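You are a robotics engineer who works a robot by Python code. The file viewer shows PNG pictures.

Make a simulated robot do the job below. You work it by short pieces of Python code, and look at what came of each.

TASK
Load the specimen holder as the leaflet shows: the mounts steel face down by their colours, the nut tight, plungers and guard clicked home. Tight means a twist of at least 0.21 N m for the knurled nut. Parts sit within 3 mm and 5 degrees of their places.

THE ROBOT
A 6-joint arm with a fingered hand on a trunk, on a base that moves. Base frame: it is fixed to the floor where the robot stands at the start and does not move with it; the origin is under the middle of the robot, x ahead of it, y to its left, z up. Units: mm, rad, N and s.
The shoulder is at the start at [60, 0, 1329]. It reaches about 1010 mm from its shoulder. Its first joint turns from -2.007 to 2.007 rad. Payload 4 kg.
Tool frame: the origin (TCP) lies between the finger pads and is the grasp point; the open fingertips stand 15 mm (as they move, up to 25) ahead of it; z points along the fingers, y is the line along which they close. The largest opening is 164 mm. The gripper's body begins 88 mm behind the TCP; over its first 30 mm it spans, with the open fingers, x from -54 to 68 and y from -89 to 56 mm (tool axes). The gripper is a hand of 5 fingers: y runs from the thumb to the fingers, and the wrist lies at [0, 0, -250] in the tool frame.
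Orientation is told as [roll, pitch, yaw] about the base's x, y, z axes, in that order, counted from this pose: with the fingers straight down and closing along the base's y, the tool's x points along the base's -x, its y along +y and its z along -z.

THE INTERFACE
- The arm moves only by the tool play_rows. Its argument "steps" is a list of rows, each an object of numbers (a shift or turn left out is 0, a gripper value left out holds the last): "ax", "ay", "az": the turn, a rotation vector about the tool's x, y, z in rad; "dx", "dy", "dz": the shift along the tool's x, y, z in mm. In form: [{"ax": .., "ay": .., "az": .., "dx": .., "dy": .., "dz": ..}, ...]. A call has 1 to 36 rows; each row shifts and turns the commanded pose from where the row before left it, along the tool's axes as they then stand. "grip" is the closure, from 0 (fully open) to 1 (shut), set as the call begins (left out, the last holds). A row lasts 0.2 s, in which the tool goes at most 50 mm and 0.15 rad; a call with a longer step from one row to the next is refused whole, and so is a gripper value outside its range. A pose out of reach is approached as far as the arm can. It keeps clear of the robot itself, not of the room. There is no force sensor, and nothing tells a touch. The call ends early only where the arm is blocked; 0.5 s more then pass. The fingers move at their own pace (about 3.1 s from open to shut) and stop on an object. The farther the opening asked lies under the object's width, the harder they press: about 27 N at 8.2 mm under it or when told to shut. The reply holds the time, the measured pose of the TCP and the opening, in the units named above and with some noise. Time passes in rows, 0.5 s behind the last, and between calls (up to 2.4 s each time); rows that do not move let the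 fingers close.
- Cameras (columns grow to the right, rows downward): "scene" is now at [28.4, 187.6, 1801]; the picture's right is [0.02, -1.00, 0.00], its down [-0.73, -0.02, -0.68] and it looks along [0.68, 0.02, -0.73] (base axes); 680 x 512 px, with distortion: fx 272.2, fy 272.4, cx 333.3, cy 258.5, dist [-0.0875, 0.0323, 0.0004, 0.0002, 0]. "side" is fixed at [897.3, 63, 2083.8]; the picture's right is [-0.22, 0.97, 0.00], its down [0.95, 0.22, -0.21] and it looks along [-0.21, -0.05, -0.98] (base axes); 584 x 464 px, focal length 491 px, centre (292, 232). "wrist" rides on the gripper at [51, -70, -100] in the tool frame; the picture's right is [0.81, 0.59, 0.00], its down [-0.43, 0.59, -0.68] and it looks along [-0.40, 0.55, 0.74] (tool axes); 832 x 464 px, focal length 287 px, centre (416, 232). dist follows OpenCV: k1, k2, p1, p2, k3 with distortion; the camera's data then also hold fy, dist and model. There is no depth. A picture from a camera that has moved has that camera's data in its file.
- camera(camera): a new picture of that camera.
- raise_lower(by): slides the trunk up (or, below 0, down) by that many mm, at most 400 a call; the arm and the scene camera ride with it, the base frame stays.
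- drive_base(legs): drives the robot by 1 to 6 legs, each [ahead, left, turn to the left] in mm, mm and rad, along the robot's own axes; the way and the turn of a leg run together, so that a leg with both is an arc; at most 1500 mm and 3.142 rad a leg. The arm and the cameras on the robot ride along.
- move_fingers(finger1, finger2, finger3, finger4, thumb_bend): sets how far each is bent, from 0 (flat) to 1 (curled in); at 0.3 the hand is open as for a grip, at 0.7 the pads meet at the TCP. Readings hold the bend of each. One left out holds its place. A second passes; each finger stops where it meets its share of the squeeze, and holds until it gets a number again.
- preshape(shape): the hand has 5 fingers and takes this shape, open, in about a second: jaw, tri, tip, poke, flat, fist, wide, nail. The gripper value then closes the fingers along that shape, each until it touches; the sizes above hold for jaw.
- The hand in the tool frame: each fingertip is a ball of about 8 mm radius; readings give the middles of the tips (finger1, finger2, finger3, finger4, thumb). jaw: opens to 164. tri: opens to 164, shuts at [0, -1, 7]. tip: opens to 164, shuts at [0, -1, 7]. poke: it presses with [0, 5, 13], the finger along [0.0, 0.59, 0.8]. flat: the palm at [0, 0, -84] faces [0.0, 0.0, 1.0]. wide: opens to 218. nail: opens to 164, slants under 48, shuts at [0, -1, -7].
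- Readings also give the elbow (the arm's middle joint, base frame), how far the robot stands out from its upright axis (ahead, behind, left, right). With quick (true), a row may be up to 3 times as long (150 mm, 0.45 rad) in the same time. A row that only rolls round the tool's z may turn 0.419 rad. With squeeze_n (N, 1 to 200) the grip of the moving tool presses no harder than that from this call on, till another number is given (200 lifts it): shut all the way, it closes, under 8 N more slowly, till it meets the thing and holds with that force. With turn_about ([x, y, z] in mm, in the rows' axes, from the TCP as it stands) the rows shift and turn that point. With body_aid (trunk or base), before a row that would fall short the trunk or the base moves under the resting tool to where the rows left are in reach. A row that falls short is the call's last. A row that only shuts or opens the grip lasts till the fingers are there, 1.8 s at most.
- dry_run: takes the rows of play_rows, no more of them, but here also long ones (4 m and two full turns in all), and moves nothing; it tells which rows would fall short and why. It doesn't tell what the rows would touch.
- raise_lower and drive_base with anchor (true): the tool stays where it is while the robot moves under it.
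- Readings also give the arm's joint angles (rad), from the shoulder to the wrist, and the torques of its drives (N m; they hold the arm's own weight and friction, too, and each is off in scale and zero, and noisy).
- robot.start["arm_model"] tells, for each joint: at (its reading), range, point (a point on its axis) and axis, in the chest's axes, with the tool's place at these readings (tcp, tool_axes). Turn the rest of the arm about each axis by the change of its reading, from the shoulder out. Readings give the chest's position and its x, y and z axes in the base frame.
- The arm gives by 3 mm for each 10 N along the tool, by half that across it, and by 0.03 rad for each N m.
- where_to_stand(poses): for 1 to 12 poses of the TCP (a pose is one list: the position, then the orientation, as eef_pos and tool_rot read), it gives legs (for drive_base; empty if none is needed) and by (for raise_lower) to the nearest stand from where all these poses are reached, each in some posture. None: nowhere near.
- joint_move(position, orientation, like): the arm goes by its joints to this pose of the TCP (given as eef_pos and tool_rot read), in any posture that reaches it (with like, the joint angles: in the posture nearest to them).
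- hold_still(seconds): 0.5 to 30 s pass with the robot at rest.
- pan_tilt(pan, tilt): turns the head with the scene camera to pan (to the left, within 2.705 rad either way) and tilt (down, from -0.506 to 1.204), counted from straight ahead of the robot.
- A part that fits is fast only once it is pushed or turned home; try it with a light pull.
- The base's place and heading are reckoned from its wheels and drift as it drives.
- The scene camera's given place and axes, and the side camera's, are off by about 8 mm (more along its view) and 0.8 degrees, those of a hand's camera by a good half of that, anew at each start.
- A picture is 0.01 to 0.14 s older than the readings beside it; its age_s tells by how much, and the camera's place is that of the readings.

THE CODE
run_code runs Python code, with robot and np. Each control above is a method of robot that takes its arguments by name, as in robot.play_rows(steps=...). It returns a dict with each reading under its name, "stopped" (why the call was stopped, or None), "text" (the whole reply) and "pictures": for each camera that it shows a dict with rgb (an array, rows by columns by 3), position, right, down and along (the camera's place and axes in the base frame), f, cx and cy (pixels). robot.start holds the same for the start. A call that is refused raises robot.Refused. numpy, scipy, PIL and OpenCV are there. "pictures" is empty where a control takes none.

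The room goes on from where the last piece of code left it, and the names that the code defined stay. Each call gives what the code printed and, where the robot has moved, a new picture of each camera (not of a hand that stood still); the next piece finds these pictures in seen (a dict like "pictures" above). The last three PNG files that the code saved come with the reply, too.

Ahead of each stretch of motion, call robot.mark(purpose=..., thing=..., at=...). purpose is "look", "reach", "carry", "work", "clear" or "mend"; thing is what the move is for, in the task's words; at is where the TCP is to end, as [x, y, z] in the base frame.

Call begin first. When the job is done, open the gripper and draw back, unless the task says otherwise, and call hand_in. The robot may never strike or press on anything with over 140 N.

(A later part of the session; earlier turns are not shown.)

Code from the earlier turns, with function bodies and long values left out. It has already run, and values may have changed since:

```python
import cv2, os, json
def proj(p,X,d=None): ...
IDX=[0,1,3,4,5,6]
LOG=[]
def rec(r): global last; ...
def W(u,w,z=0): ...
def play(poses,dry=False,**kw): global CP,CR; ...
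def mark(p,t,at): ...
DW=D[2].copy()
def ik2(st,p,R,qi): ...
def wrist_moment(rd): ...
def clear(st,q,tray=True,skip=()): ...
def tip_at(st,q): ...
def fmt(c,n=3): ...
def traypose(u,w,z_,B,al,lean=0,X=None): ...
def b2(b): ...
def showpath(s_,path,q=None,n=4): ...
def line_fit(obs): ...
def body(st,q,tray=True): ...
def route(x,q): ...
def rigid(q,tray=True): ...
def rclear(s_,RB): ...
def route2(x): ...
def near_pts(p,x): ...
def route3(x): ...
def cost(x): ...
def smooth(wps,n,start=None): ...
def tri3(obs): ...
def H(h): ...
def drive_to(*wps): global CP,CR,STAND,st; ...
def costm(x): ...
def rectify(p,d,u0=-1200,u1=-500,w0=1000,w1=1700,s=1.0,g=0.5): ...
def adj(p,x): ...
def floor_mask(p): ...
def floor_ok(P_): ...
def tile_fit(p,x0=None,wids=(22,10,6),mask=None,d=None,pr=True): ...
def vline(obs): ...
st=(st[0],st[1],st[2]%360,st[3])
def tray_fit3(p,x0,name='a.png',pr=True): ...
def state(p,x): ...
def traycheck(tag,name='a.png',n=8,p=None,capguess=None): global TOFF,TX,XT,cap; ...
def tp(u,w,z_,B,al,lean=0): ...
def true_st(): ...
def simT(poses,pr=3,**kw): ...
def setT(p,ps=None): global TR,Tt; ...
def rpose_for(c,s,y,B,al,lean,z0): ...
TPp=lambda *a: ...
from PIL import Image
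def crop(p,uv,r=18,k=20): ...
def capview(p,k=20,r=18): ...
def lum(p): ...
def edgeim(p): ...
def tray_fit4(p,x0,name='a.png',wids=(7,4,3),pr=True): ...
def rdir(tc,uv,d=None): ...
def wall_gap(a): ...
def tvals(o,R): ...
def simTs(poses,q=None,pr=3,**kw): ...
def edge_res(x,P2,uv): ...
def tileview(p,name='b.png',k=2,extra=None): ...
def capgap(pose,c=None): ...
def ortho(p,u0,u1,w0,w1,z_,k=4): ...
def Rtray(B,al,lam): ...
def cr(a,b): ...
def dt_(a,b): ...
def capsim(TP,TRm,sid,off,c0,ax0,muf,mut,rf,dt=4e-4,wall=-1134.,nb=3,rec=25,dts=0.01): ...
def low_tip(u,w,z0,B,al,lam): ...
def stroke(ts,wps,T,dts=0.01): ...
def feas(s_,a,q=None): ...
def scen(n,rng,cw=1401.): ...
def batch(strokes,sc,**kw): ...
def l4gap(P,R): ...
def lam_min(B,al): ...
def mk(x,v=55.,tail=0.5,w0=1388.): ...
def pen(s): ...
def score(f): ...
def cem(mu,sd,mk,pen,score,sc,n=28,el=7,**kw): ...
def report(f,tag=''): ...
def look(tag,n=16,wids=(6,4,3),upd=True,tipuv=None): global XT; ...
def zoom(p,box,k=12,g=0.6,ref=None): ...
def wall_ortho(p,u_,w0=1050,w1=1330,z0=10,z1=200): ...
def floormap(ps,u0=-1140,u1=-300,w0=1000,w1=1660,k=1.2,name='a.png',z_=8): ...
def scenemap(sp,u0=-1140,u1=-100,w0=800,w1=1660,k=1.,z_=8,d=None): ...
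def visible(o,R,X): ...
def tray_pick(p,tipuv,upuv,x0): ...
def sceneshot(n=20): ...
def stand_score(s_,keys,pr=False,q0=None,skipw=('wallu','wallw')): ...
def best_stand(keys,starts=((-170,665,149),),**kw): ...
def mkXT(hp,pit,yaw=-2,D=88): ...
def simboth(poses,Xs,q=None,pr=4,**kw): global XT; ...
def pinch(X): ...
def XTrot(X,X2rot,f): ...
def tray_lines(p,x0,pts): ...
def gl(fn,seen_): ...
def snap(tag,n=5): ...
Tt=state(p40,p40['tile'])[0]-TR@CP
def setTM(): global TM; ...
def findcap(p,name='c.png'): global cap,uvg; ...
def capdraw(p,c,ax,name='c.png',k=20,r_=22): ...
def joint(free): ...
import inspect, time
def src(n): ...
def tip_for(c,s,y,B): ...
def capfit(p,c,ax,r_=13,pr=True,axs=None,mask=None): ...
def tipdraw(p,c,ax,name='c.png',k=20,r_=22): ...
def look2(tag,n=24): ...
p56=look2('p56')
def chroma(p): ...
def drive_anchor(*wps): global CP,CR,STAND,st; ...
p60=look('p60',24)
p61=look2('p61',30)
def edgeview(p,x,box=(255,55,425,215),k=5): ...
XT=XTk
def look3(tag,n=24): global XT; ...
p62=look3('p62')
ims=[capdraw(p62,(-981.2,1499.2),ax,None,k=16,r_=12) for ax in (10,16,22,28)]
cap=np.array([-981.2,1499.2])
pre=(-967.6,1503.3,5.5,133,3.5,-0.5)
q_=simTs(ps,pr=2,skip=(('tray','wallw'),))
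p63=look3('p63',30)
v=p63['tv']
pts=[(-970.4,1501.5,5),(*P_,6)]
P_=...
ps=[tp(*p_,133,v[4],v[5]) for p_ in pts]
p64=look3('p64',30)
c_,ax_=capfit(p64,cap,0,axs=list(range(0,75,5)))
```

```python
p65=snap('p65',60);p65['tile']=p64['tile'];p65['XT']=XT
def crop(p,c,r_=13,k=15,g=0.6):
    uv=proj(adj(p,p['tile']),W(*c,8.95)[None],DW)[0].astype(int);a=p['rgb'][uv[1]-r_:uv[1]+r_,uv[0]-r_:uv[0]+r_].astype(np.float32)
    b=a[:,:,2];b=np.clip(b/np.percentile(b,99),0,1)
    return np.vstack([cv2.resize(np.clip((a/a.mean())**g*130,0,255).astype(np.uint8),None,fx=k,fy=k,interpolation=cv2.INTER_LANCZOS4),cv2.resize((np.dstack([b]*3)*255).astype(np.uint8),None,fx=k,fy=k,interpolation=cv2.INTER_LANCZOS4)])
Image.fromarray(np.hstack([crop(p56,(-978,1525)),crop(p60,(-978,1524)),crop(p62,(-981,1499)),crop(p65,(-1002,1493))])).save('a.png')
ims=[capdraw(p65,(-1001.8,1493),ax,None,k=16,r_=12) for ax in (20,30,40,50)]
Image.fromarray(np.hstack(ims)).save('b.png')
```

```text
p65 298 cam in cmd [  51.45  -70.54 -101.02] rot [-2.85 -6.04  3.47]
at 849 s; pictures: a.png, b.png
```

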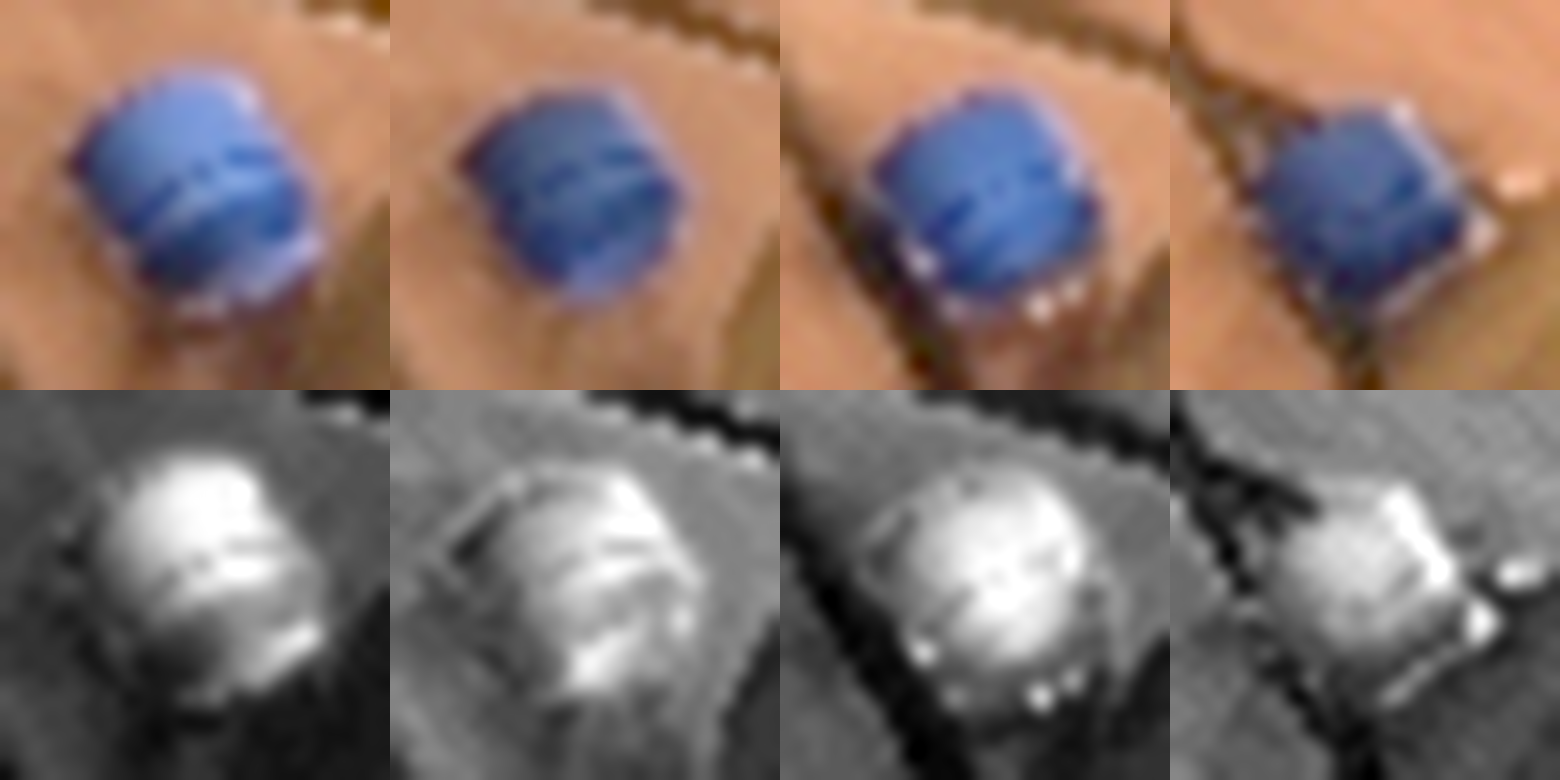

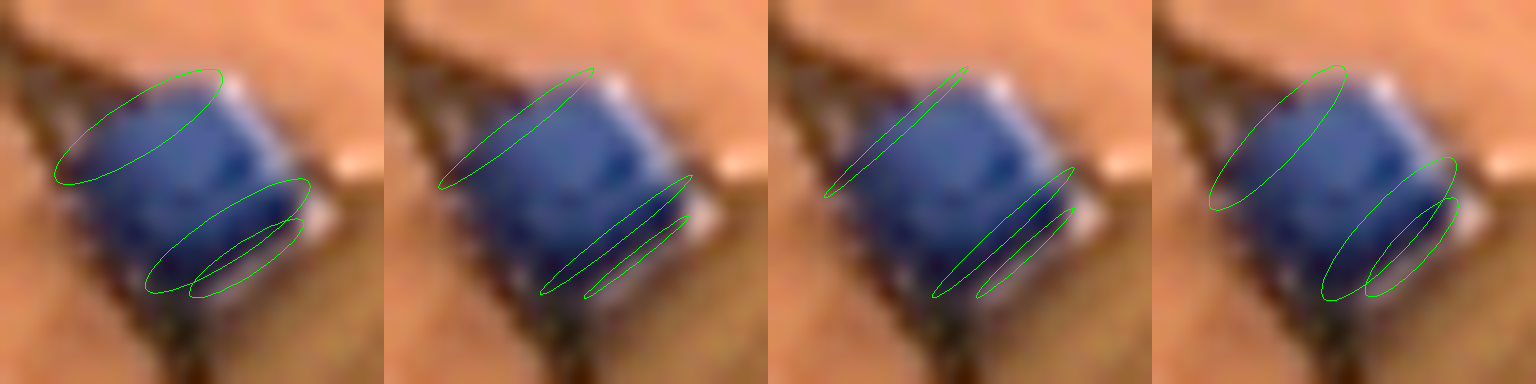

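```python
setT(p64);v=p64['tv'];cap=np.array([-1001.8,1493.])
P_=np.array([-992.3,1497.6]);pts=[(-991.2,1495.6,6.5),(*P_,6.7)]
for d_,l_ in ((200,2.5),(201,3),(204,3),(207,3),(210,3),(213,2.5)):
    P_=P_+l_*np.array([np.cos(np.radians(d_)),np.sin(np.radians(d_))]);pts.append((*P_,7))
ps=[tp(*p_,b_,v[4],v[5]) for p_,b_ in zip(pts,np.linspace(133.2,134.5,len(pts)))];simTs(ps,pr=10,skip=(('tray','wallw'),))
mark('mend','guard cap',ps[-1][0]);play(ps)
p66=look3('p66',50);findcap(p66,'b.png')
c_,ax_=capfit(p66,cap,0,axs=list(range(10,75,5)))
ims=[tipdraw(p66,c_,ax,None,k=16,r_=12) for ax in (25,35,45,55)]
Image.fromarray(np.hstack(ims)).save('c.png');Image.fromarray(np.hstack([crop(p65,(-1002,1493)),crop(p66,c_)])).save('a.png')
```

```text
0 [-991. 1496.    7.] [ 13.  89.  54.   1. -66.  87.]  fore0-rear 29 fore-rear 30 tray-l4 51
7 [-1008.  1490.     7.] [ 13.  90.  52.  -0. -64.  88.]  fore0-rear 26 fore-rear 28 tray-l4 66
worst (26.946651032838346, 'fore0', 'rear')
t 851.4 cmd [-1262.09   764.63   192.31] err [ 0.49 -1.73 -1.71] rot err mrad [6.09 0.12 0.73] w 6.7
p66 299 cam in cmd [  50.03  -71.56 -101.45] rot [-0.16 -2.87 -5.93]
tray in hand [-49.   -3.9  -6.2] [ -0.4  -16.78   1.54] n [ 0 44 29  0] res 0.44 tip [-252.8   -6.1  279.9] [280.6 171.6]
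p66 tiles 20 shift uwz [ 3.7  4.5 -0.3] rot mrad [-2.2  1.8 -5.1] res 0.36
tip [-1006.5  1489.4     5.5   134.5     4.     -0.9] moment 3.92 [ 13.  91.   0.  51.  -0. -65.  87.]
blue 12.1 (np.int64(275), np.int64(166))
cap [-1005.4  1472.4] [274.2 168. ] l,y,s [  2.7 -11.1  13.1]
10:13.5 15:11.2 20:8.9 25:6.8 30:5.3 35:4.8 40:5.0 45:6.1 50:8.0 55:10.2 60:12.7 65:14.9 70:16.8
best (np.float64(4.77), 35, array([-1004.2,  1471.4]))
at 852 s; pictures: scene, wrist, side, b.png, c.png, a.png
```

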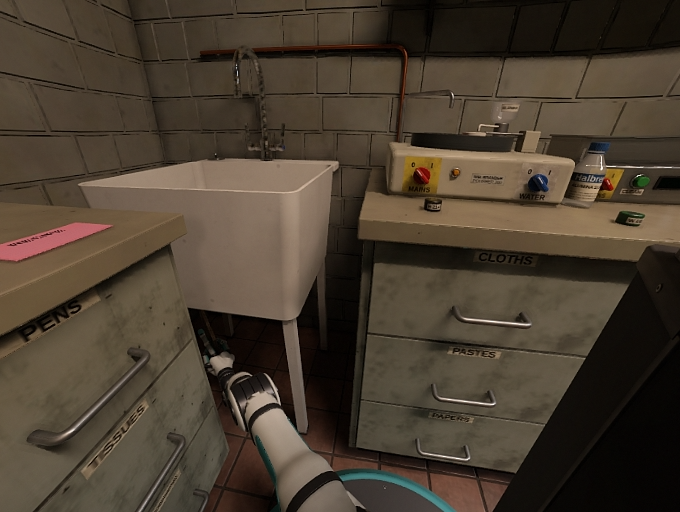

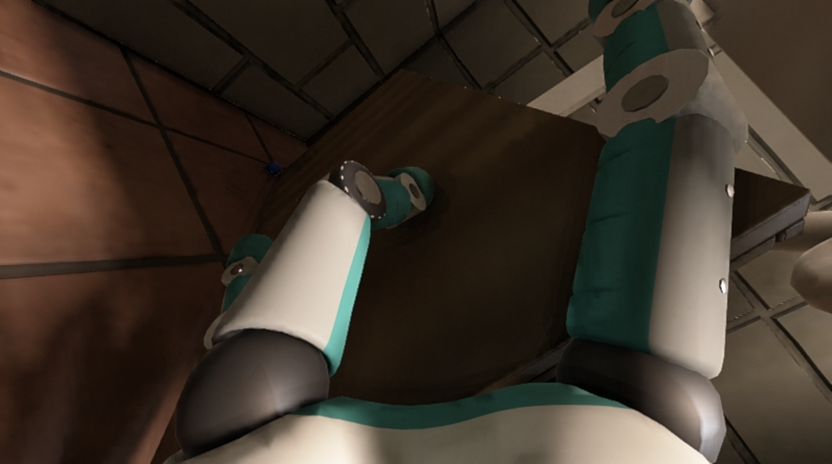

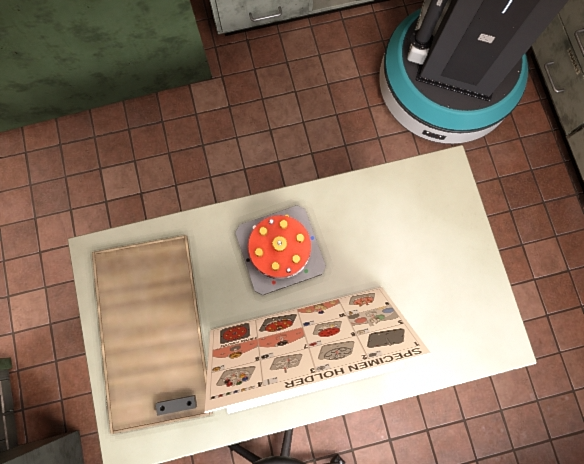

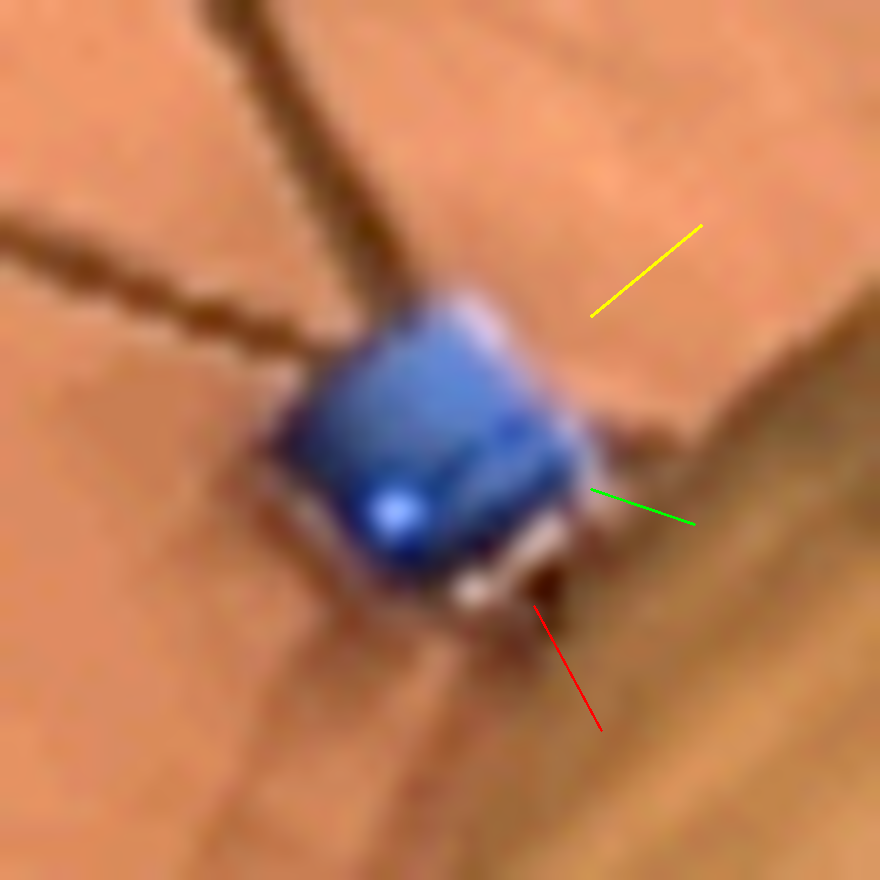

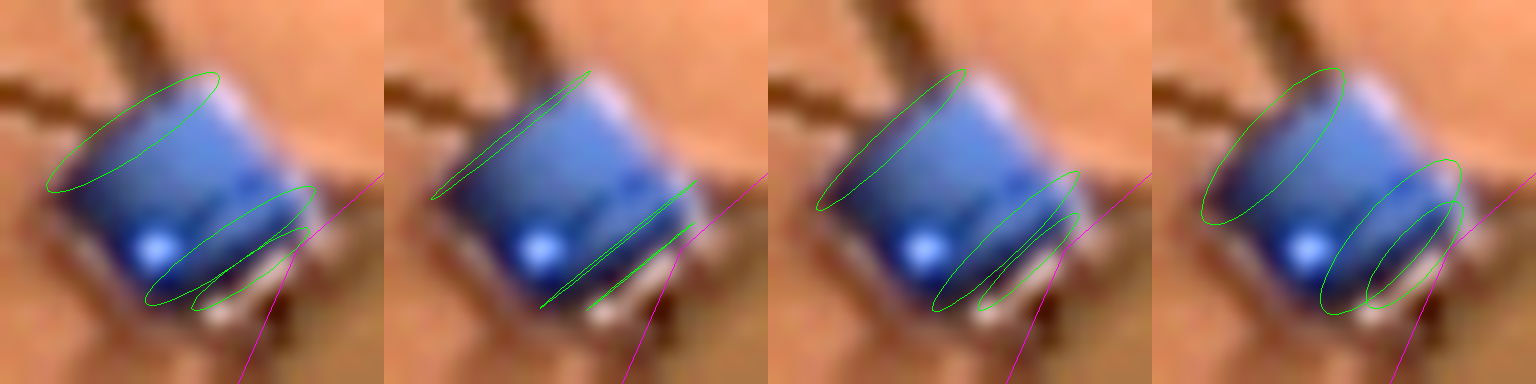

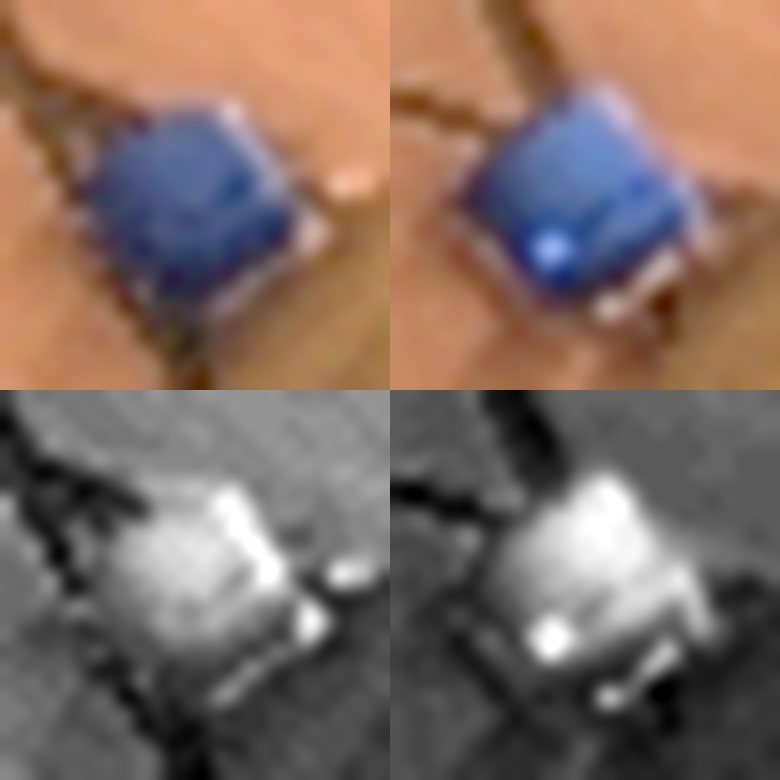

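```python
setT(p66);v=p66['tv'];cap=np.array([-1004.2,1471.4])
n_=np.array([np.cos(np.radians(224.5)),np.sin(np.radians(224.5))])
pts=[(*(v[:2]+n_*d_),6.5) for d_ in (2,4.5,7,9.5,12,13)]
ps=[tp(*p_,134.5,v[4],v[5]) for p_ in pts];simTs(ps,pr=10,skip=(('tray','wallw'),))
mark('mend','guard cap',ps[-1][0]);play(ps)
p67=look3('p67',40);findcap(p67,'b.png')
c_,ax_=capfit(p67,cap,0,axs=list(range(10,75,5)))
ims=[tipdraw(p67,c_,ax,None,k=16,r_=12) for ax in (30,37,44,51)]
Image.fromarray(np.hstack(ims)).save('c.png')
```

```text
0 [-1008.  1488.     7.] [ 13.  90.  51.  -0. -64.  88.]  fore0-rear 22 fore-rear 24 elbow-rearh 66
5 [-1016.  1480.     7.] [ 12.  91.  51.   1. -64.  87.]  fore0-rear 15 fore-rear 15 elbow-rearh 60
worst (15.204137304591072, 'fore0', 'rear')
t 853.4 cmd [-1266.23   752.05   193.31] err [-1.07  0.35  0.09] rot err mrad [6.1  0.12 1.48] w 7.1
p67 300 cam in cmd [ 50.06 -70.97 -99.45] rot [ 1.42 -4.03 -6.57]
tray in hand [-48.7  -4.   -6.1] [ -0.83 -16.54   1.61] n [ 0 39 30  0] res 0.22 tip [-251.3   -4.   280.8] [282.5 171.7]
p67 tiles 19 shift uwz [4.5 4.6 0.4] rot mrad [-2.   2.  -4.9] res 0.43
tip [-1015.1  1483.6     9.1   134.2     3.8    -0.9] moment 3.9 [ 12.  91.   0.  50.   1. -64.  87.]
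blue 14.9 (np.int64(274), np.int64(170))
cap [-1009.5  1463.2] [274.2 171.6] l,y,s [ -1.2 -10.1  18.5]
10:11.6 15:9.2 20:6.7 25:4.7 30:3.4 35:3.3 40:3.4 45:4.5 50:6.4 55:8.7 60:11.2 65:13.6 70:15.6
best (np.float64(3.27), 35, array([-1006.6,  1461.5]))
at 853 s; pictures: scene, wrist, side, b.png, c.png
```

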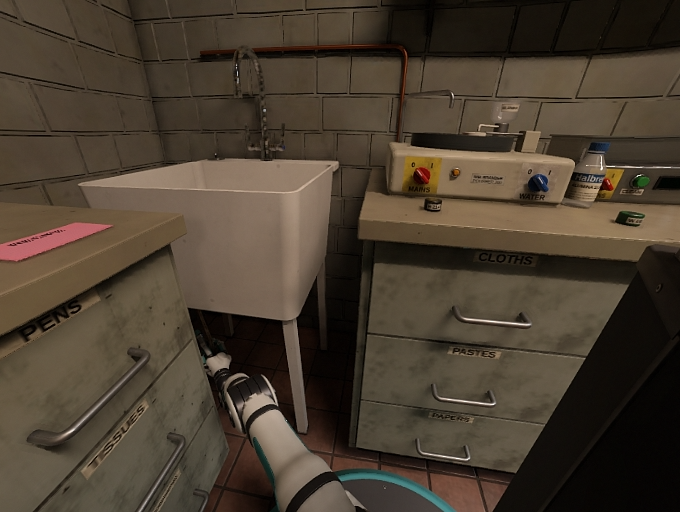

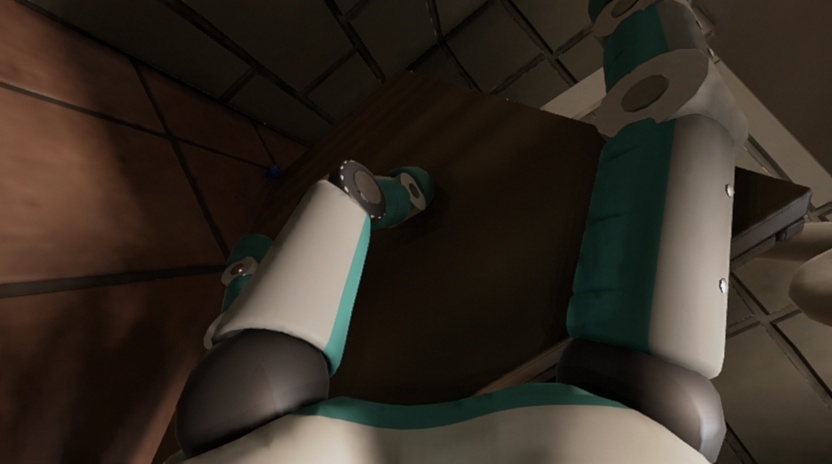

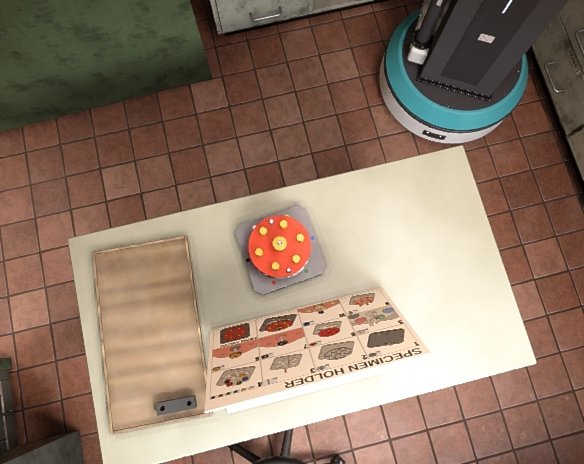

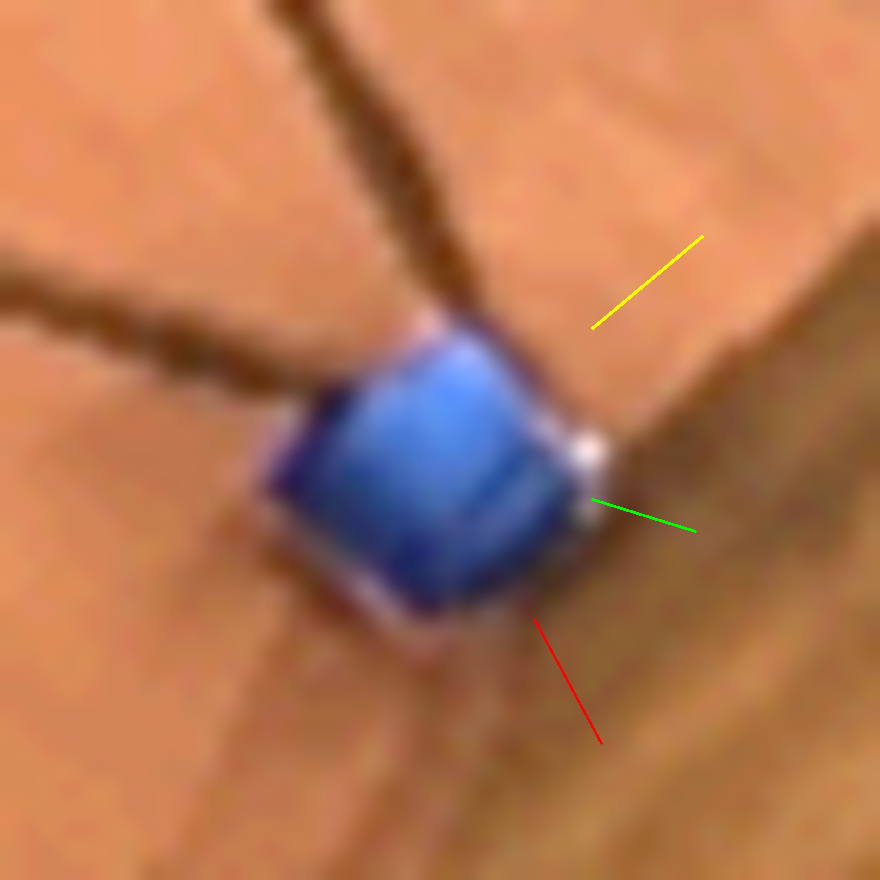

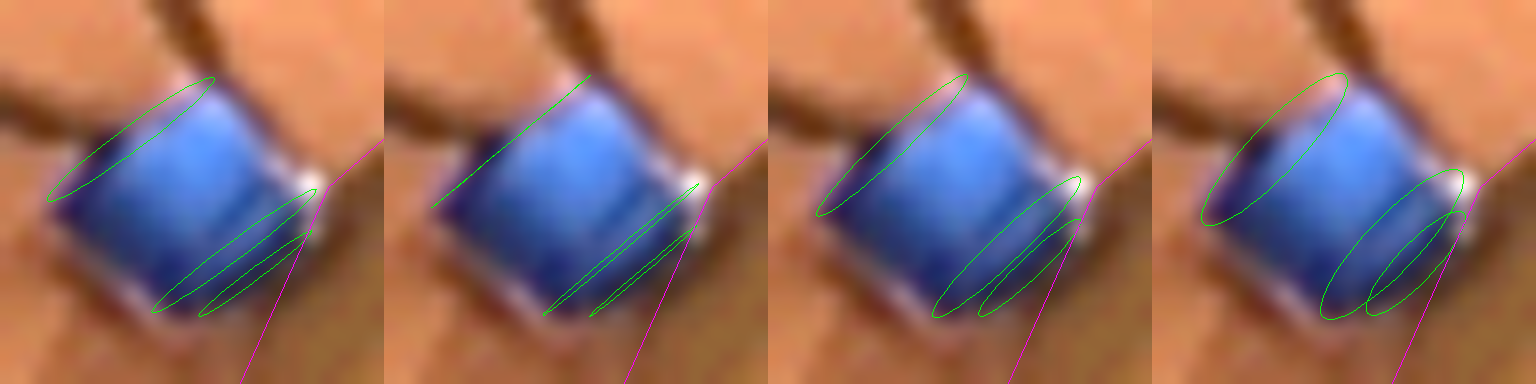

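```python
setT(p67,[p66,p67,p64]);cap=np.array([-1007.3,1462.]);qn=np.array(last['joint angles']);print(np.round(true_st(),1))
def sweepkey(t,s,B,z_=7,al=0.3,d=314.,y=-10.3):
    c=cap+t*np.array([np.cos(np.radians(d)),np.sin(np.radians(d))]);return (*tip_for(c,s,y,B),z_,B,al,0)
t0=time.time()
for B0,B1,s1 in ((149,150,140),(150.5,151,140),(152,152,140),(150.5,151,170)):
    keys=[sweepkey(-10,32,B0),sweepkey(30,27,B0),sweepkey(130,s1/2,(B0+B1)/2),sweepkey(255,s1,B1)]
    r=best_stand(keys,starts=((-130,600,149),(-160,610,160)));print(B0,B1,s1,r)
    stand_score(r[1],keys,True)
print(time.time()-t0)
```

```text
[-103.2  608.7  148.4  471.1]
149 150 140 ((-740, 'ik', ''), (-77.0, 598.0, 132.0, 471.5))
[-1036.  1495.     7.   149.     0.     0.] [  5. 111.  12. -27. -51. 112.] e27 fore-l1 10 fore0-l1 30 tray-l4 55
[-1004.  1463.     7.   149.     0.     0.] [  6. 105.  28. -26. -63. 108.] e0 fore-l1 2 fore0-l1 19 wrist-floor 48
[-972. 1413.    7.  150.    0.    0.] [  6.  92.  57. -24. -77. 101.] e0 fore-l1 2 fore0-l1 19 wrist-l1 40
[-946. 1357.    7.  150.    0.    0.] [  5.  84.  72. -24. -81.  98.] e25 fore-l1 11 wrist-l1 18 fore0-l1 30
150.5 151 140 ((-679, 'ik', ''), (-50.0, 633.0, 114.0, 471.5))
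[-1037.  1494.     7.   150.     0.     0.] [-17. 111.  12. -25. -51. 110.] e25 fore-l1 -16 fore0-l1 5 base-lefth 24
[-1005.  1463.     7.   150.     0.     0.] [-16. 103.  31. -23. -63. 105.] e0 fore-l1 -22 fore0-l1 -5 base-lefth 24
[-973. 1412.    7.  151.    0.    0.] [-17.  91.  58. -20. -77.  99.] e0 fore-l1 -16 fore0-l1 0 base-lefth 24
[-948. 1355.    7.  151.    0.    0.] [-19.  84.  73. -19. -81.  96.] e25 fore-l1 0 fore0-l1 15 wrist-l1 15
152 152 140 ((-1659, 'ik', ''), (-158.0, 565.0, 193.0, 471.5))
[-1038.  1493.     7.   152.     0.     0.] [ 78. 110.  12. -42. -54. 125.] e57 fore-l1 35 base-rearh 50 tray-l4 58
[-1005.  1462.     7.   152.     0.     0.] [ 80. 111.  12. -44. -59. 125.] e26 fore-l1 18 base-rearh 50 tray-l4 59
[-974. 1410.    7.  152.    0.    0.] [ 81. 119.   2. -46. -63. 128.] e14 fore-l1 6 wrist-floor 37 wrist-l1 46
[-949. 1353.    7.  152.    0.    0.] [ 82. 122.   2. -45. -71. 126.] e56 fore-l1 0 wrist-floor 2 fore-floor 18
150.5 151 170 ((-464, 'ik', ''), (-85.0, 615.0, 134.0, 471.5))
[-1037.  1494.     7.   150.     0.     0.] [  8. 112.  12. -30. -54. 114.] e17 fore-l1 0 fore0-l1 12 base-lefth 48
[-1005.  1463.     7.   150.     0.     0.] [  9. 100.  37. -28. -68. 107.] e0 fore-l1 -8 fore0-l1 -2 wrist-floor 48
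[-986. 1419.    7.  151.    0.    0.] [  8.  92.  56. -26. -77. 102.] e0 fore-l1 -1 fore0-l1 4 wrist-floor 48
[-974. 1370.    7.  151.    0.    0.] [  6.  86.  69. -24. -81.  99.] e16 fore-l1 13 fore0-l1 19 wrist-l1 38
42.128697872161865
at 853 s; pictures: none, as the robot has not moved
```

```python
def bv(a): return np.array([np.cos(np.radians(a)),np.sin(np.radians(a))])
def top_plan(c,d,s0,B,stand,s_end=25,al=0,pr=True):
    tip=tip_for(c,s0,6.5,B);q_,e=ik2(stand,*traypose(*tip,16,B,al,0),qn)
    off=B-(d-180);ct=(s0-s_end)*np.cos(np.radians(off));T=2*ct*bv(d)+ct*np.tan(np.radians(off))*bv(d+90)
    worst=min(clear((stand[0]+f*T[0],stand[1]+f*T[1],stand[2],stand[3]),q_,skip=('base',))[0] for f in np.linspace(0,1,7))
    cs=[min((x for x in clear((stand[0]+f*T[0],stand[1]+f*T[1],stand[2],stand[3]),q_) if x[1]!='base')) for f in np.linspace(0,1,7)]
    if pr: print('s0',s0,'B',B,'tip',tip.round(0),'e%.0f'%e,np.degrees(q_[IDX]).round(0),'T',T.round(0),[(round(a),b,c_) for a,b,c_ in (cs[0],min(cs),cs[-1])])
    return tip,T,q_
for stand in ((-158,668,148.4,471.5),(-120,668,148.4,471.5),(-175,640,148.4,471.5)):
    print(stand)
    for B in (136,139,142):
        for s0 in (100,120,135):
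            top_plan(cap,314,s0,B,stand)
```

```text
(-158, 668, 148.4, 471.5)
s0 100 B 136 tip [-1084.  1527.] e0 [ 12.  95.  48.  -1. -69.  89.] T [ 106. -106.] [(16, 'fore0', 'rear'), (15, 'fore0', 'rear'), (22, 'fore', 'rear')]
s0 120 B 136 tip [-1098.  1541.] e0 [ 12.  99.  38.  -1. -64.  89.] T [ 134. -134.] [(17, 'fore0', 'rear'), (16, 'fore0', 'rear'), (23, 'fore', 'rear')]
s0 135 B 136 tip [-1109.  1551.] e0 [ 12. 105.  27.  -1. -58.  89.] T [ 155. -155.] [(17, 'tray', 'wallu'), (17, 'fore0', 'rear'), (18, 'wrist', 'rear')]
s0 100 B 139 tip [-1087.  1523.] e0 [ 14.  95.  47.  -6. -69.  92.] T [ 109. -103.] [(29, 'elbow', 'rear'), (29, 'elbow', 'rear'), (48, 'fore', 'rear')]
s0 120 B 139 tip [-1102.  1536.] e0 [ 14. 100.  38.  -6. -64.  93.] T [ 137. -130.] [(24, 'tray', 'wallu'), (24, 'tray', 'wallu'), (50, 'fore', 'rear')]
s0 135 B 139 tip [-1113.  1546.] e0 [ 14. 105.  26.  -6. -58.  93.] T [ 159. -151.] [(12, 'tray', 'wallu'), (12, 'tray', 'wallu'), (45, 'wrist', 'rear')]
s0 100 B 142 tip [-1090.  1518.] e0 [ 16.  96.  46. -12. -69.  96.] T [ 111. -100.] [(36, 'tray', 'wallu'), (36, 'tray', 'wallu'), (54, 'wrist', 'floor')]
s0 120 B 142 tip [-1106.  1531.] e0 [ 16. 100.  36. -12. -63.  97.] T [ 140. -126.] [(20, 'tray', 'wallu'), (20, 'tray', 'wallu'), (54, 'wrist', 'floor')]
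s0 135 B 142 tip [-1118.  1540.] e0 [ 16. 107.  23. -12. -57.  98.] T [ 162. -146.] [(8, 'tray', 'wallu'), (8, 'tray', 'wallu'), (54, 'wrist', 'floor')]
(-120, 668, 148.4, 471.5)
s0 100 B 136 tip [-1084.  1527.] e0 [ 10. 102.  33.   2. -61.  87.] T [ 106. -106.] [(26, 'fore0', 'rear'), (24, 'fore0', 'rear'), (26, 'fore', 'rear')]
s0 120 B 136 tip [-1098.  1541.] e4 [ 10. 112.  12.   2. -50.  86.] T [ 134. -134.] [(26, 'fore0', 'rear'), (25, 'wrist', 'rear'), (25, 'wrist', 'rear')]
s0 135 B 136 tip [-1109.  1551.] e16 [ 10. 111.  12.   2. -48.  87.] T [ 155. -155.] [(25, 'tray', 'wallu'), (13, 'wrist', 'rear'), (13, 'wrist', 'rear')]
s0 100 B 139 tip [-1087.  1523.] e0 [ 12. 102.  33.  -4. -61.  91.] T [ 109. -103.] [(39, 'tray', 'wallu'), (39, 'tray', 'wallu'), (52, 'fore', 'rear')]
s0 120 B 139 tip [-1102.  1536.] e4 [ 12. 112.  12.  -4. -50.  92.] T [ 137. -130.] [(26, 'tray', 'wallu'), (26, 'tray', 'wallu'), (50, 'wrist', 'rear')]
s0 135 B 139 tip [-1113.  1546.] e15 [ 12. 111.  12.  -4. -48.  92.] T [ 159. -151.] [(20, 'tray', 'wallu'), (20, 'tray', 'wallu'), (40, 'wrist', 'rear')]
s0 100 B 142 tip [-1090.  1518.] e0 [ 14. 103.  31. -10. -61.  95.] T [ 111. -100.] [(36, 'tray', 'wallu'), (36, 'tray', 'wallu'), (54, 'wrist', 'floor')]
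s0 120 B 142 tip [-1106.  1531.] e6 [ 14. 112.  12. -10. -50.  97.] T [ 140. -126.] [(23, 'tray', 'wallu'), (23, 'tray', 'wallu'), (59, 'wrist', 'floor')]
s0 135 B 142 tip [-1118.  1540.] e17 [ 14. 111.  12. -10. -49.  97.] T [ 162. -146.] [(17, 'tray', 'wallu'), (17, 'tray', 'wallu'), (63, 'wrist', 'l1')]
(-175, 640, 148.4, 471.5)
s0 100 B 136 tip [-1084.  1527.] e0 [ 15.  96.  44.  -4. -67.  91.] T [ 106. -106.] [(6, 'fore0', 'rear'), (6, 'fore0', 'rear'), (19, 'fore', 'rear')]
s0 120 B 136 tip [-1098.  1541.] e0 [ 15. 102.  33.  -4. -61.  91.] T [ 134. -134.] [(6, 'fore0', 'rear'), (6, 'fore0', 'rear'), (20, 'fore', 'rear')]
s0 135 B 136 tip [-1109.  1551.] e0 [ 15. 112.  12.  -4. -51.  92.] T [ 155. -155.] [(4, 'fore0', 'rear'), (4, 'fore0', 'rear'), (18, 'wrist', 'rear')]
s0 100 B 139 tip [-1087.  1523.] e0 [ 17.  97.  43.  -9. -67.  94.] T [ 109. -103.] [(22, 'fore0', 'rear'), (22, 'fore0', 'rear'), (44, 'fore', 'rear')]
s0 120 B 139 tip [-1102.  1536.] e0 [ 17. 102.  32.  -9. -61.  95.] T [ 137. -130.] [(21, 'fore0', 'rear'), (21, 'fore0', 'rear'), (47, 'fore', 'rear')]
s0 135 B 139 tip [-1113.  1546.] e1 [ 17. 112.  12. -10. -51.  97.] T [ 159. -151.] [(13, 'tray', 'wallu'), (13, 'tray', 'wallu'), (44, 'wrist', 'rear')]
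s0 100 B 142 tip [-1090.  1518.] e0 [ 19.  98.  41. -15. -67.  98.] T [ 111. -100.] [(35, 'elbow', 'rear'), (35, 'elbow', 'rear'), (54, 'wrist', 'floor')]
s0 120 B 142 tip [-1106.  1531.] e0 [ 19. 104.  28. -15. -60. 100.] T [ 140. -126.] [(20, 'tray', 'wallu'), (20, 'tray', 'wallu'), (54, 'wrist', 'floor')]
s0 135 B 142 tip [-1118.  1540.] e4 [ 19. 112.  12. -16. -52. 102.] T [ 162. -146.] [(10, 'tray', 'wallu'), (10, 'tray', 'wallu'), (58, 'wrist', 'floor')]
at 853 s; pictures: none, as the robot has not moved
```

```python
ts_=true_st();standA=(-152,666,ts_[2],ts_[3]);dA=np.array(standA[:2])-ts_[:2];print(dA)
tipA=tip_for(cap,122,6.5,139);print(tipA)
v=p67['tv'];pre=(*(tipA-dA),31,139,0,0)
w1=tp(v[0]+3,v[1]+3,14,134.7,3.3,-0.5);w2=tp(v[0]-2,v[1]+4,30,136,1.5,0)
psA=smooth([w1,w2,tp(*pre)],8);q_=simTs(psA,pr=1)
for f in (0.25,0.5,0.75,1):
    s_=(ts_[0]+f*dA[0],ts_[1]+f*dA[1],ts_[2],ts_[3]);print(tip_at(s_,q_).round(0),fmt(clear(s_,q_),4))
for p_,R_ in psA: 
    v_=tvals(TR@p_+Tt,TR@R_);print((Rtray(*v_[3:]).T@(np.r_[cap,9]-v_[:3])).round(1),end=' ')
```

```text
[-48.8   57.32]
[-1103.64  1537.13]
0 [-1014.  1484.    10.] [ 12.  90.  52.   1. -65.  87.]  fore0-rear 18 fore-rear 19 elbow-rearh 64
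1 [-1012.  1486.    13.] [ 13.  90.  52.  -0. -65.  88.]  fore0-rear 22 fore-rear 24 elbow-rearh 68
2 [-1014.  1488.    23.] [ 14.  90.  52.  -2. -66.  89.]  fore0-rear 28 fore-rear 30 base-lefth 71
3 [-1019.  1487.    31.] [ 14.  91.  51.  -3. -67.  90.]  fore0-rear 32 fore-rear 34 base-lefth 71
4 [-1029.  1485.    35.] [ 14.  93.  48.  -4. -66.  91.]  fore0-rear 33 fore-rear 35 base-lefth 71
5 [-1041.  1483.    34.] [ 14.  95.  44.  -5. -65.  92.]  fore0-rear 32 fore-rear 34 base-lefth 71
6 [-1051.  1481.    32.] [ 14.  97.  40.  -6. -63.  92.]  fore0-rear 30 fore-rear 32 wrist-floor 70
7 [-1055.  1480.    31.] [ 14.  98.  38.  -6. -63.  93.]  fore0-rear 30 fore-rear 32 wrist-floor 69
worst (18.22287457362667, 'fore0', 'rear')
[-1067.  1494.    31.] fore0-rear 28 fore-rear 32 tray-wallu 58 base-lefth 60
[-1079.  1508.    31.] fore0-rear 31 fore-rear 35 tray-wallu 46 base-lefth 51
[-1091.  1523.    31.] fore0-rear 31 tray-wallu 34 fore-rear 42 base-lefth 42
[-1104.  1537.    31.] tray-wallu 22 fore0-rear 32 elbow-rear 33 base-lefth 34
[ -2.1 -10.9  20.6] [ -5.3 -13.7  20.5] [-14.7 -13.9  22.2] [-23.   -9.7  25.3] [-25.9  -1.9  31.3] [-25.6   7.3  39.1] [-23.3  14.8  45.3] [-22.   17.7  47.6]
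at 853 s; pictures: none, as the robot has not moved
```

```python
mark('mend','guard cap',psA[-1][0]+W(*dA,0));play(psA)
r=drive_to((st[0]+dA[0],st[1]+dA[1],st[2]))
p68=look('p68',24);findcap(p68,'b.png');cap=np.array([-1007.3,1462.])
v=p68['tv'];print('cap top l,y,s',(Rtray(*v[3:]).T@(np.r_[cap,17.9]-v[:3])).round(1))
tipdraw(p68,cap,44);
```

```text
t 856.1 cmd [-1280.37   756.37   192.65] err [-1.03 -0.87 -1.55] rot err mrad [-2.62 -3.91 -5.58] w 6.6
stand [-149.7  665.8  148.8  471.5] t 857.5
p68 301 cam in cmd [  52.41  -71.11 -100.83] rot [-0.45 -3.26  0.31]
tray in hand [-48.7  -3.8  -6.4] [ -0.86 -16.95   1.49] n [ 9 43 30 37] res 0.17 tip [-253.3   -3.4  279. ] [281.7 173.3]
p68 tiles 16 shift uwz [7.3 6.  0.1] rot mrad [-0.9  2.1 -2.3] res 0.45
tip [-1096.9  1539.7    26.8   138.8     0.5     0.1] lowest 26.8 moment 3.99 [ 14.  98.   0.  37.  -6. -62.  92.] [  1.3 -36.6   0.7 -14.8   0.3  -3.8   0.1]
blue 14.8 (np.int64(256), np.int64(215))
cap [-1007.5  1461.5] [254.8 218.2] l,y,s [-18.8  -0.  118.6]
cap top l,y,s [ -9.9   0.5 118.5]
at 857 s; pictures: scene, wrist, side, a.png, b.png, c.png
```

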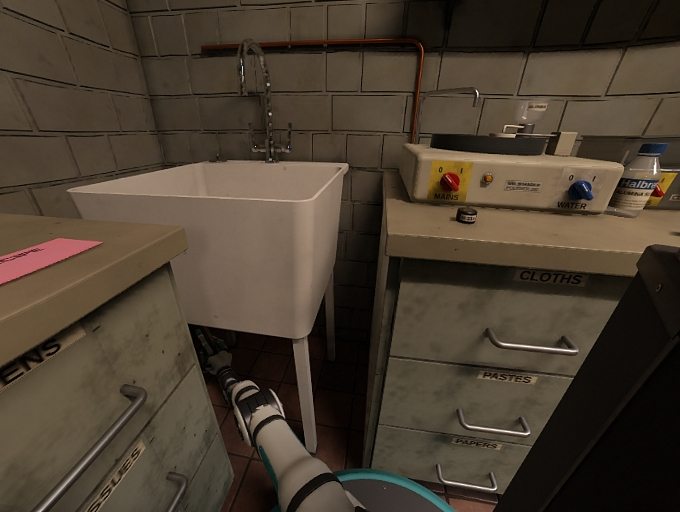

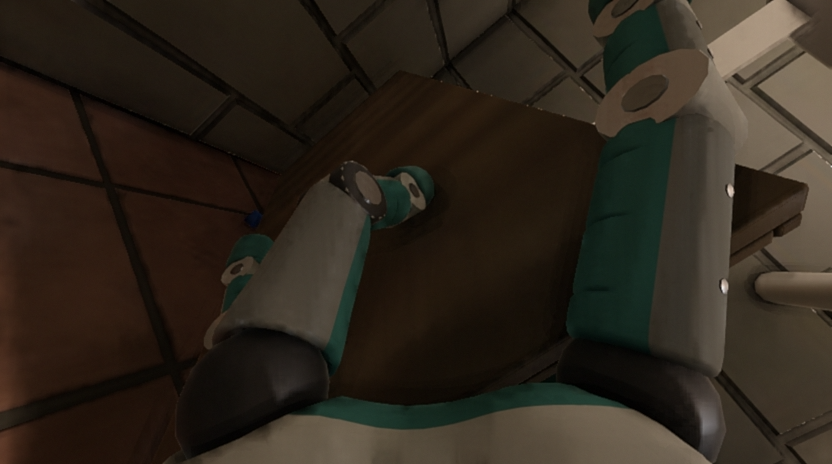

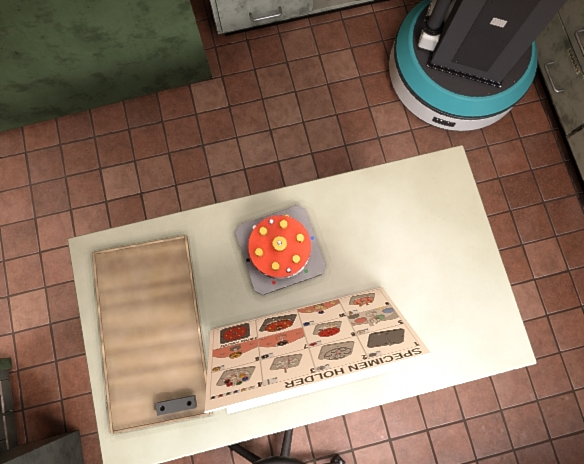

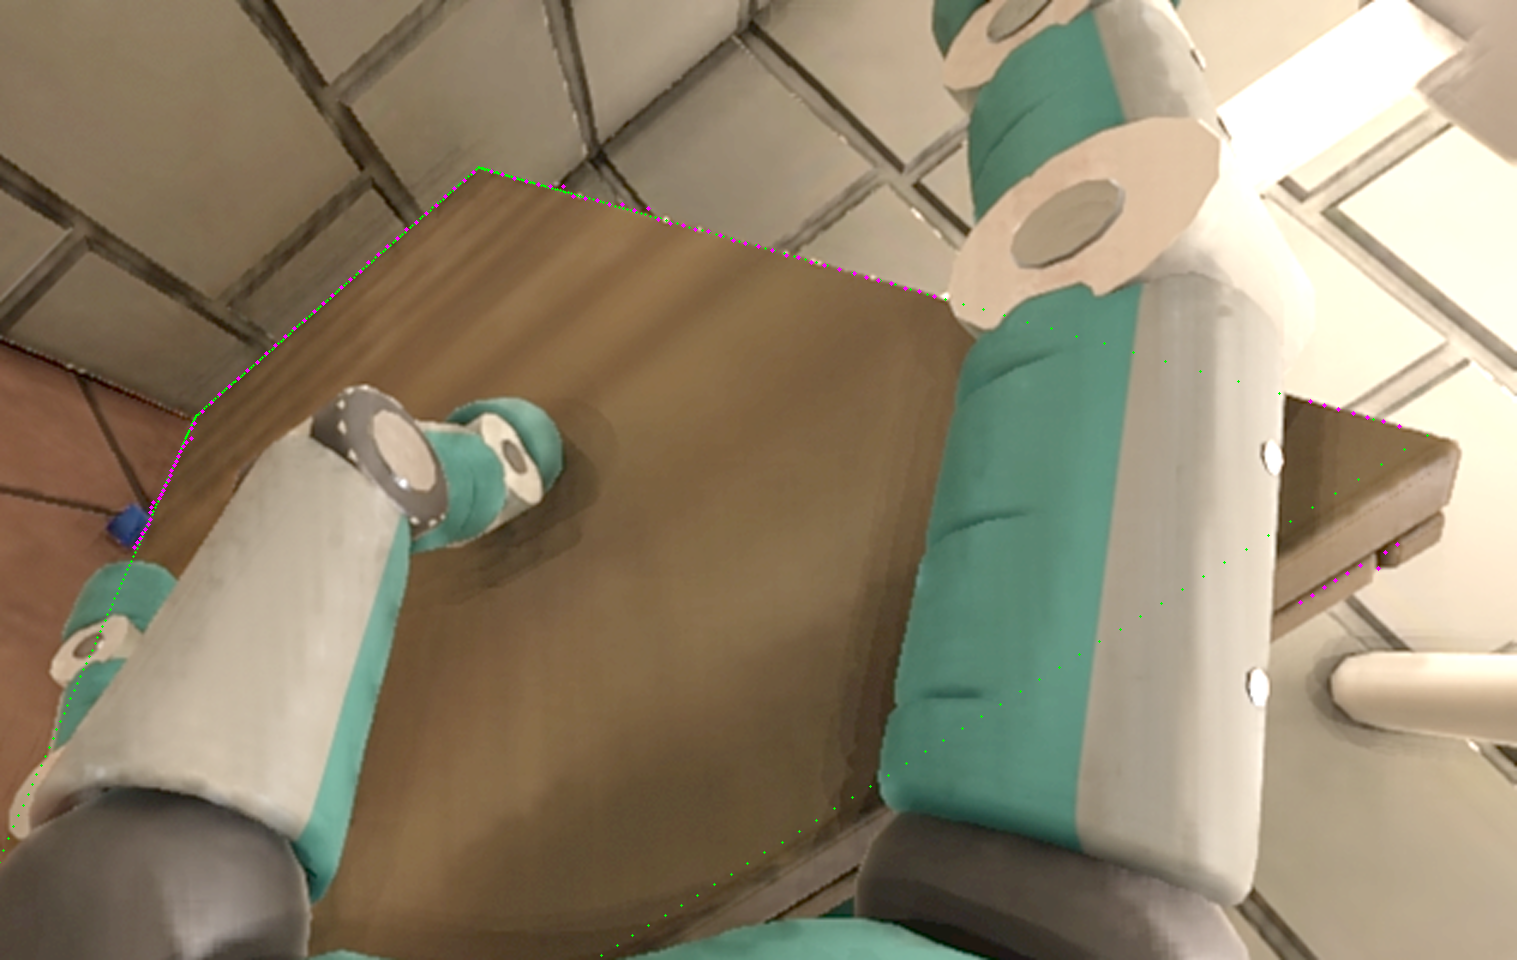

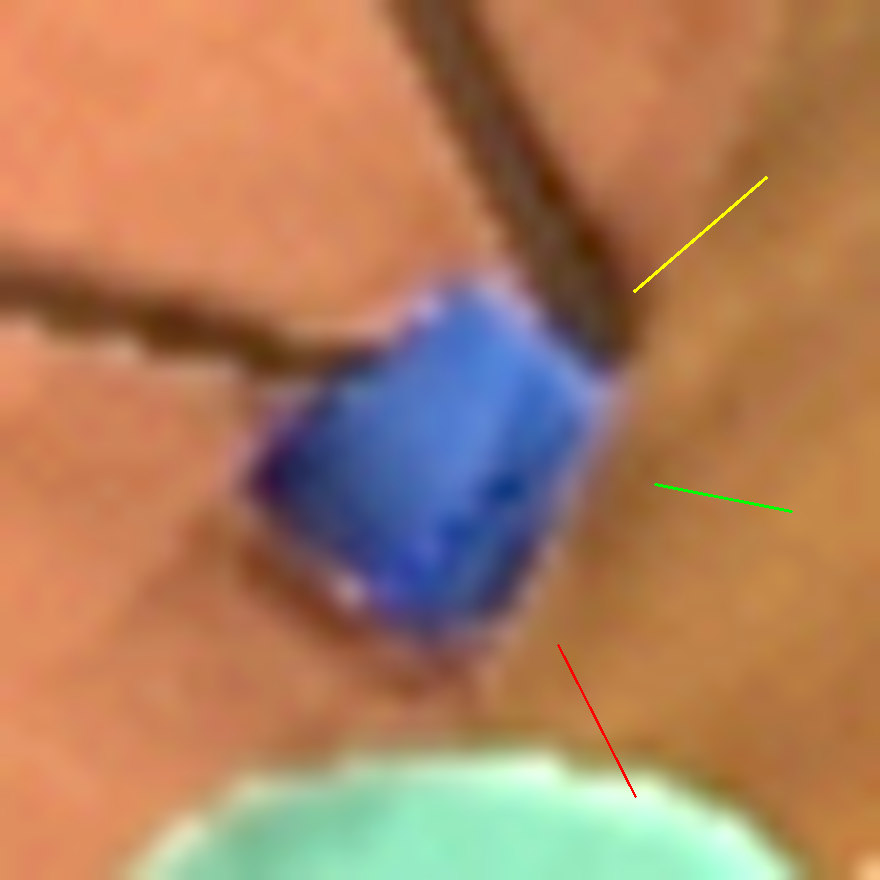

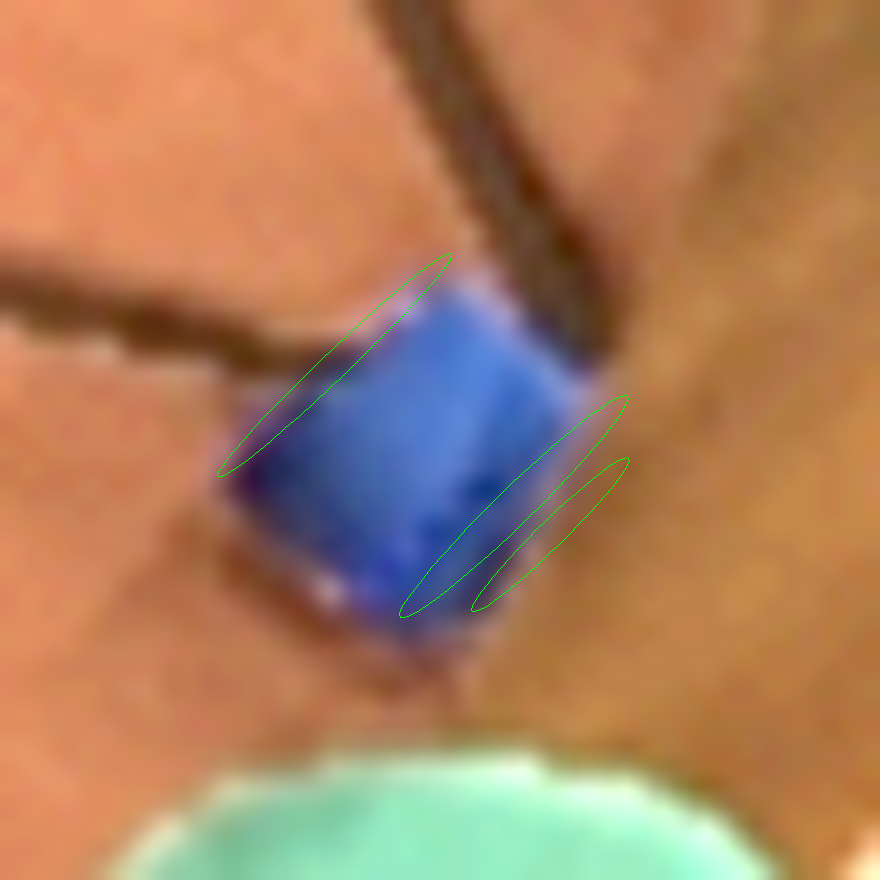

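```python
setT(p68);v=p68['tv'];cap=np.array([-1006.5,1461.8])
t_=tip_for(cap,121,7.3,139);print(t_,v)
ps=smooth([tp(*t_,22,139,0.3,0),tp(*t_,13.3,139,0.2,0)],6);simTs(ps,pr=5)
mark('mend','guard cap',ps[-1][0]);play(ps)
p69=look3('p69',24);v=p69['tv'];print('cap top l,y,s',(Rtray(*v[3:]).T@(np.r_[cap,17.9]-v[:3])).round(1))
tipdraw(p69,cap,44);
for a,b in zip(LOG[:-1],LOG[1:]):
    d=np.hypot(*(np.array(b['robot x, y, heading'][:2])-a['robot x, y, heading'][:2]))
    if d>20 and b['time_s']>700: print(round(d),round(np.degrees(b['robot x, y, heading'][2]-a['robot x, y, heading'][2])),round(b['time_s']-a['time_s'],1),end=' | ')
```

```text
[-1102.61  1535.67] [-1096.85  1539.7     26.79   138.81     0.48     0.11]
0 [-1098.  1539.    26.] [ 14.  99.  36.  -5. -62.  92.]  tray-wallu 26 base-lefth 27 base-left 32
5 [-1103.  1536.    13.] [ 13. 104.  29.  -5. -60.  92.]  tray-wallu 22 base-lefth 27 base-left 32
worst (22.38862792707164, 'tray', 'wallu')
t 859.2 cmd [-1352.01   783.83   174.75] err [ 0.61 -1.03  1.25] rot err mrad [ 3.12 10.36 -1.51] w 6.6
p69 302 cam in cmd [  51.36  -70.89 -100.74] rot [-3.57 10.49 -1.32]
tray in hand [-48.5  -3.9  -6.3] [ -0.99 -16.39   1.06] n [ 0 40 30  0] res 0.19 tip [-250.4   -1.5  281.1] [284.4 172.5]
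p69 tiles 14 shift uwz [ 5.3  5.8 -0.8] rot mrad [-1.3  1.7 -2.3] res 0.43
tip [-1105.1  1540.6    20.9   138.6    -1.1    -0.4] moment 2.86 [ 13. 105.   0.  28.  -5. -60.  92.]
cap top l,y,s [ -0.6   6.  126.1]
326 -234 6.5 | 189 0 2.1 | 317 7 2.7 | 129 4 5.7 | 72 0 1.3 | 70 0 1.1 | 131 0 1.9 | 120 0 1.3 | 75 0 2.1 | 74 0 1.4 |
at 859 s; pictures: scene, wrist, side, c.png
```

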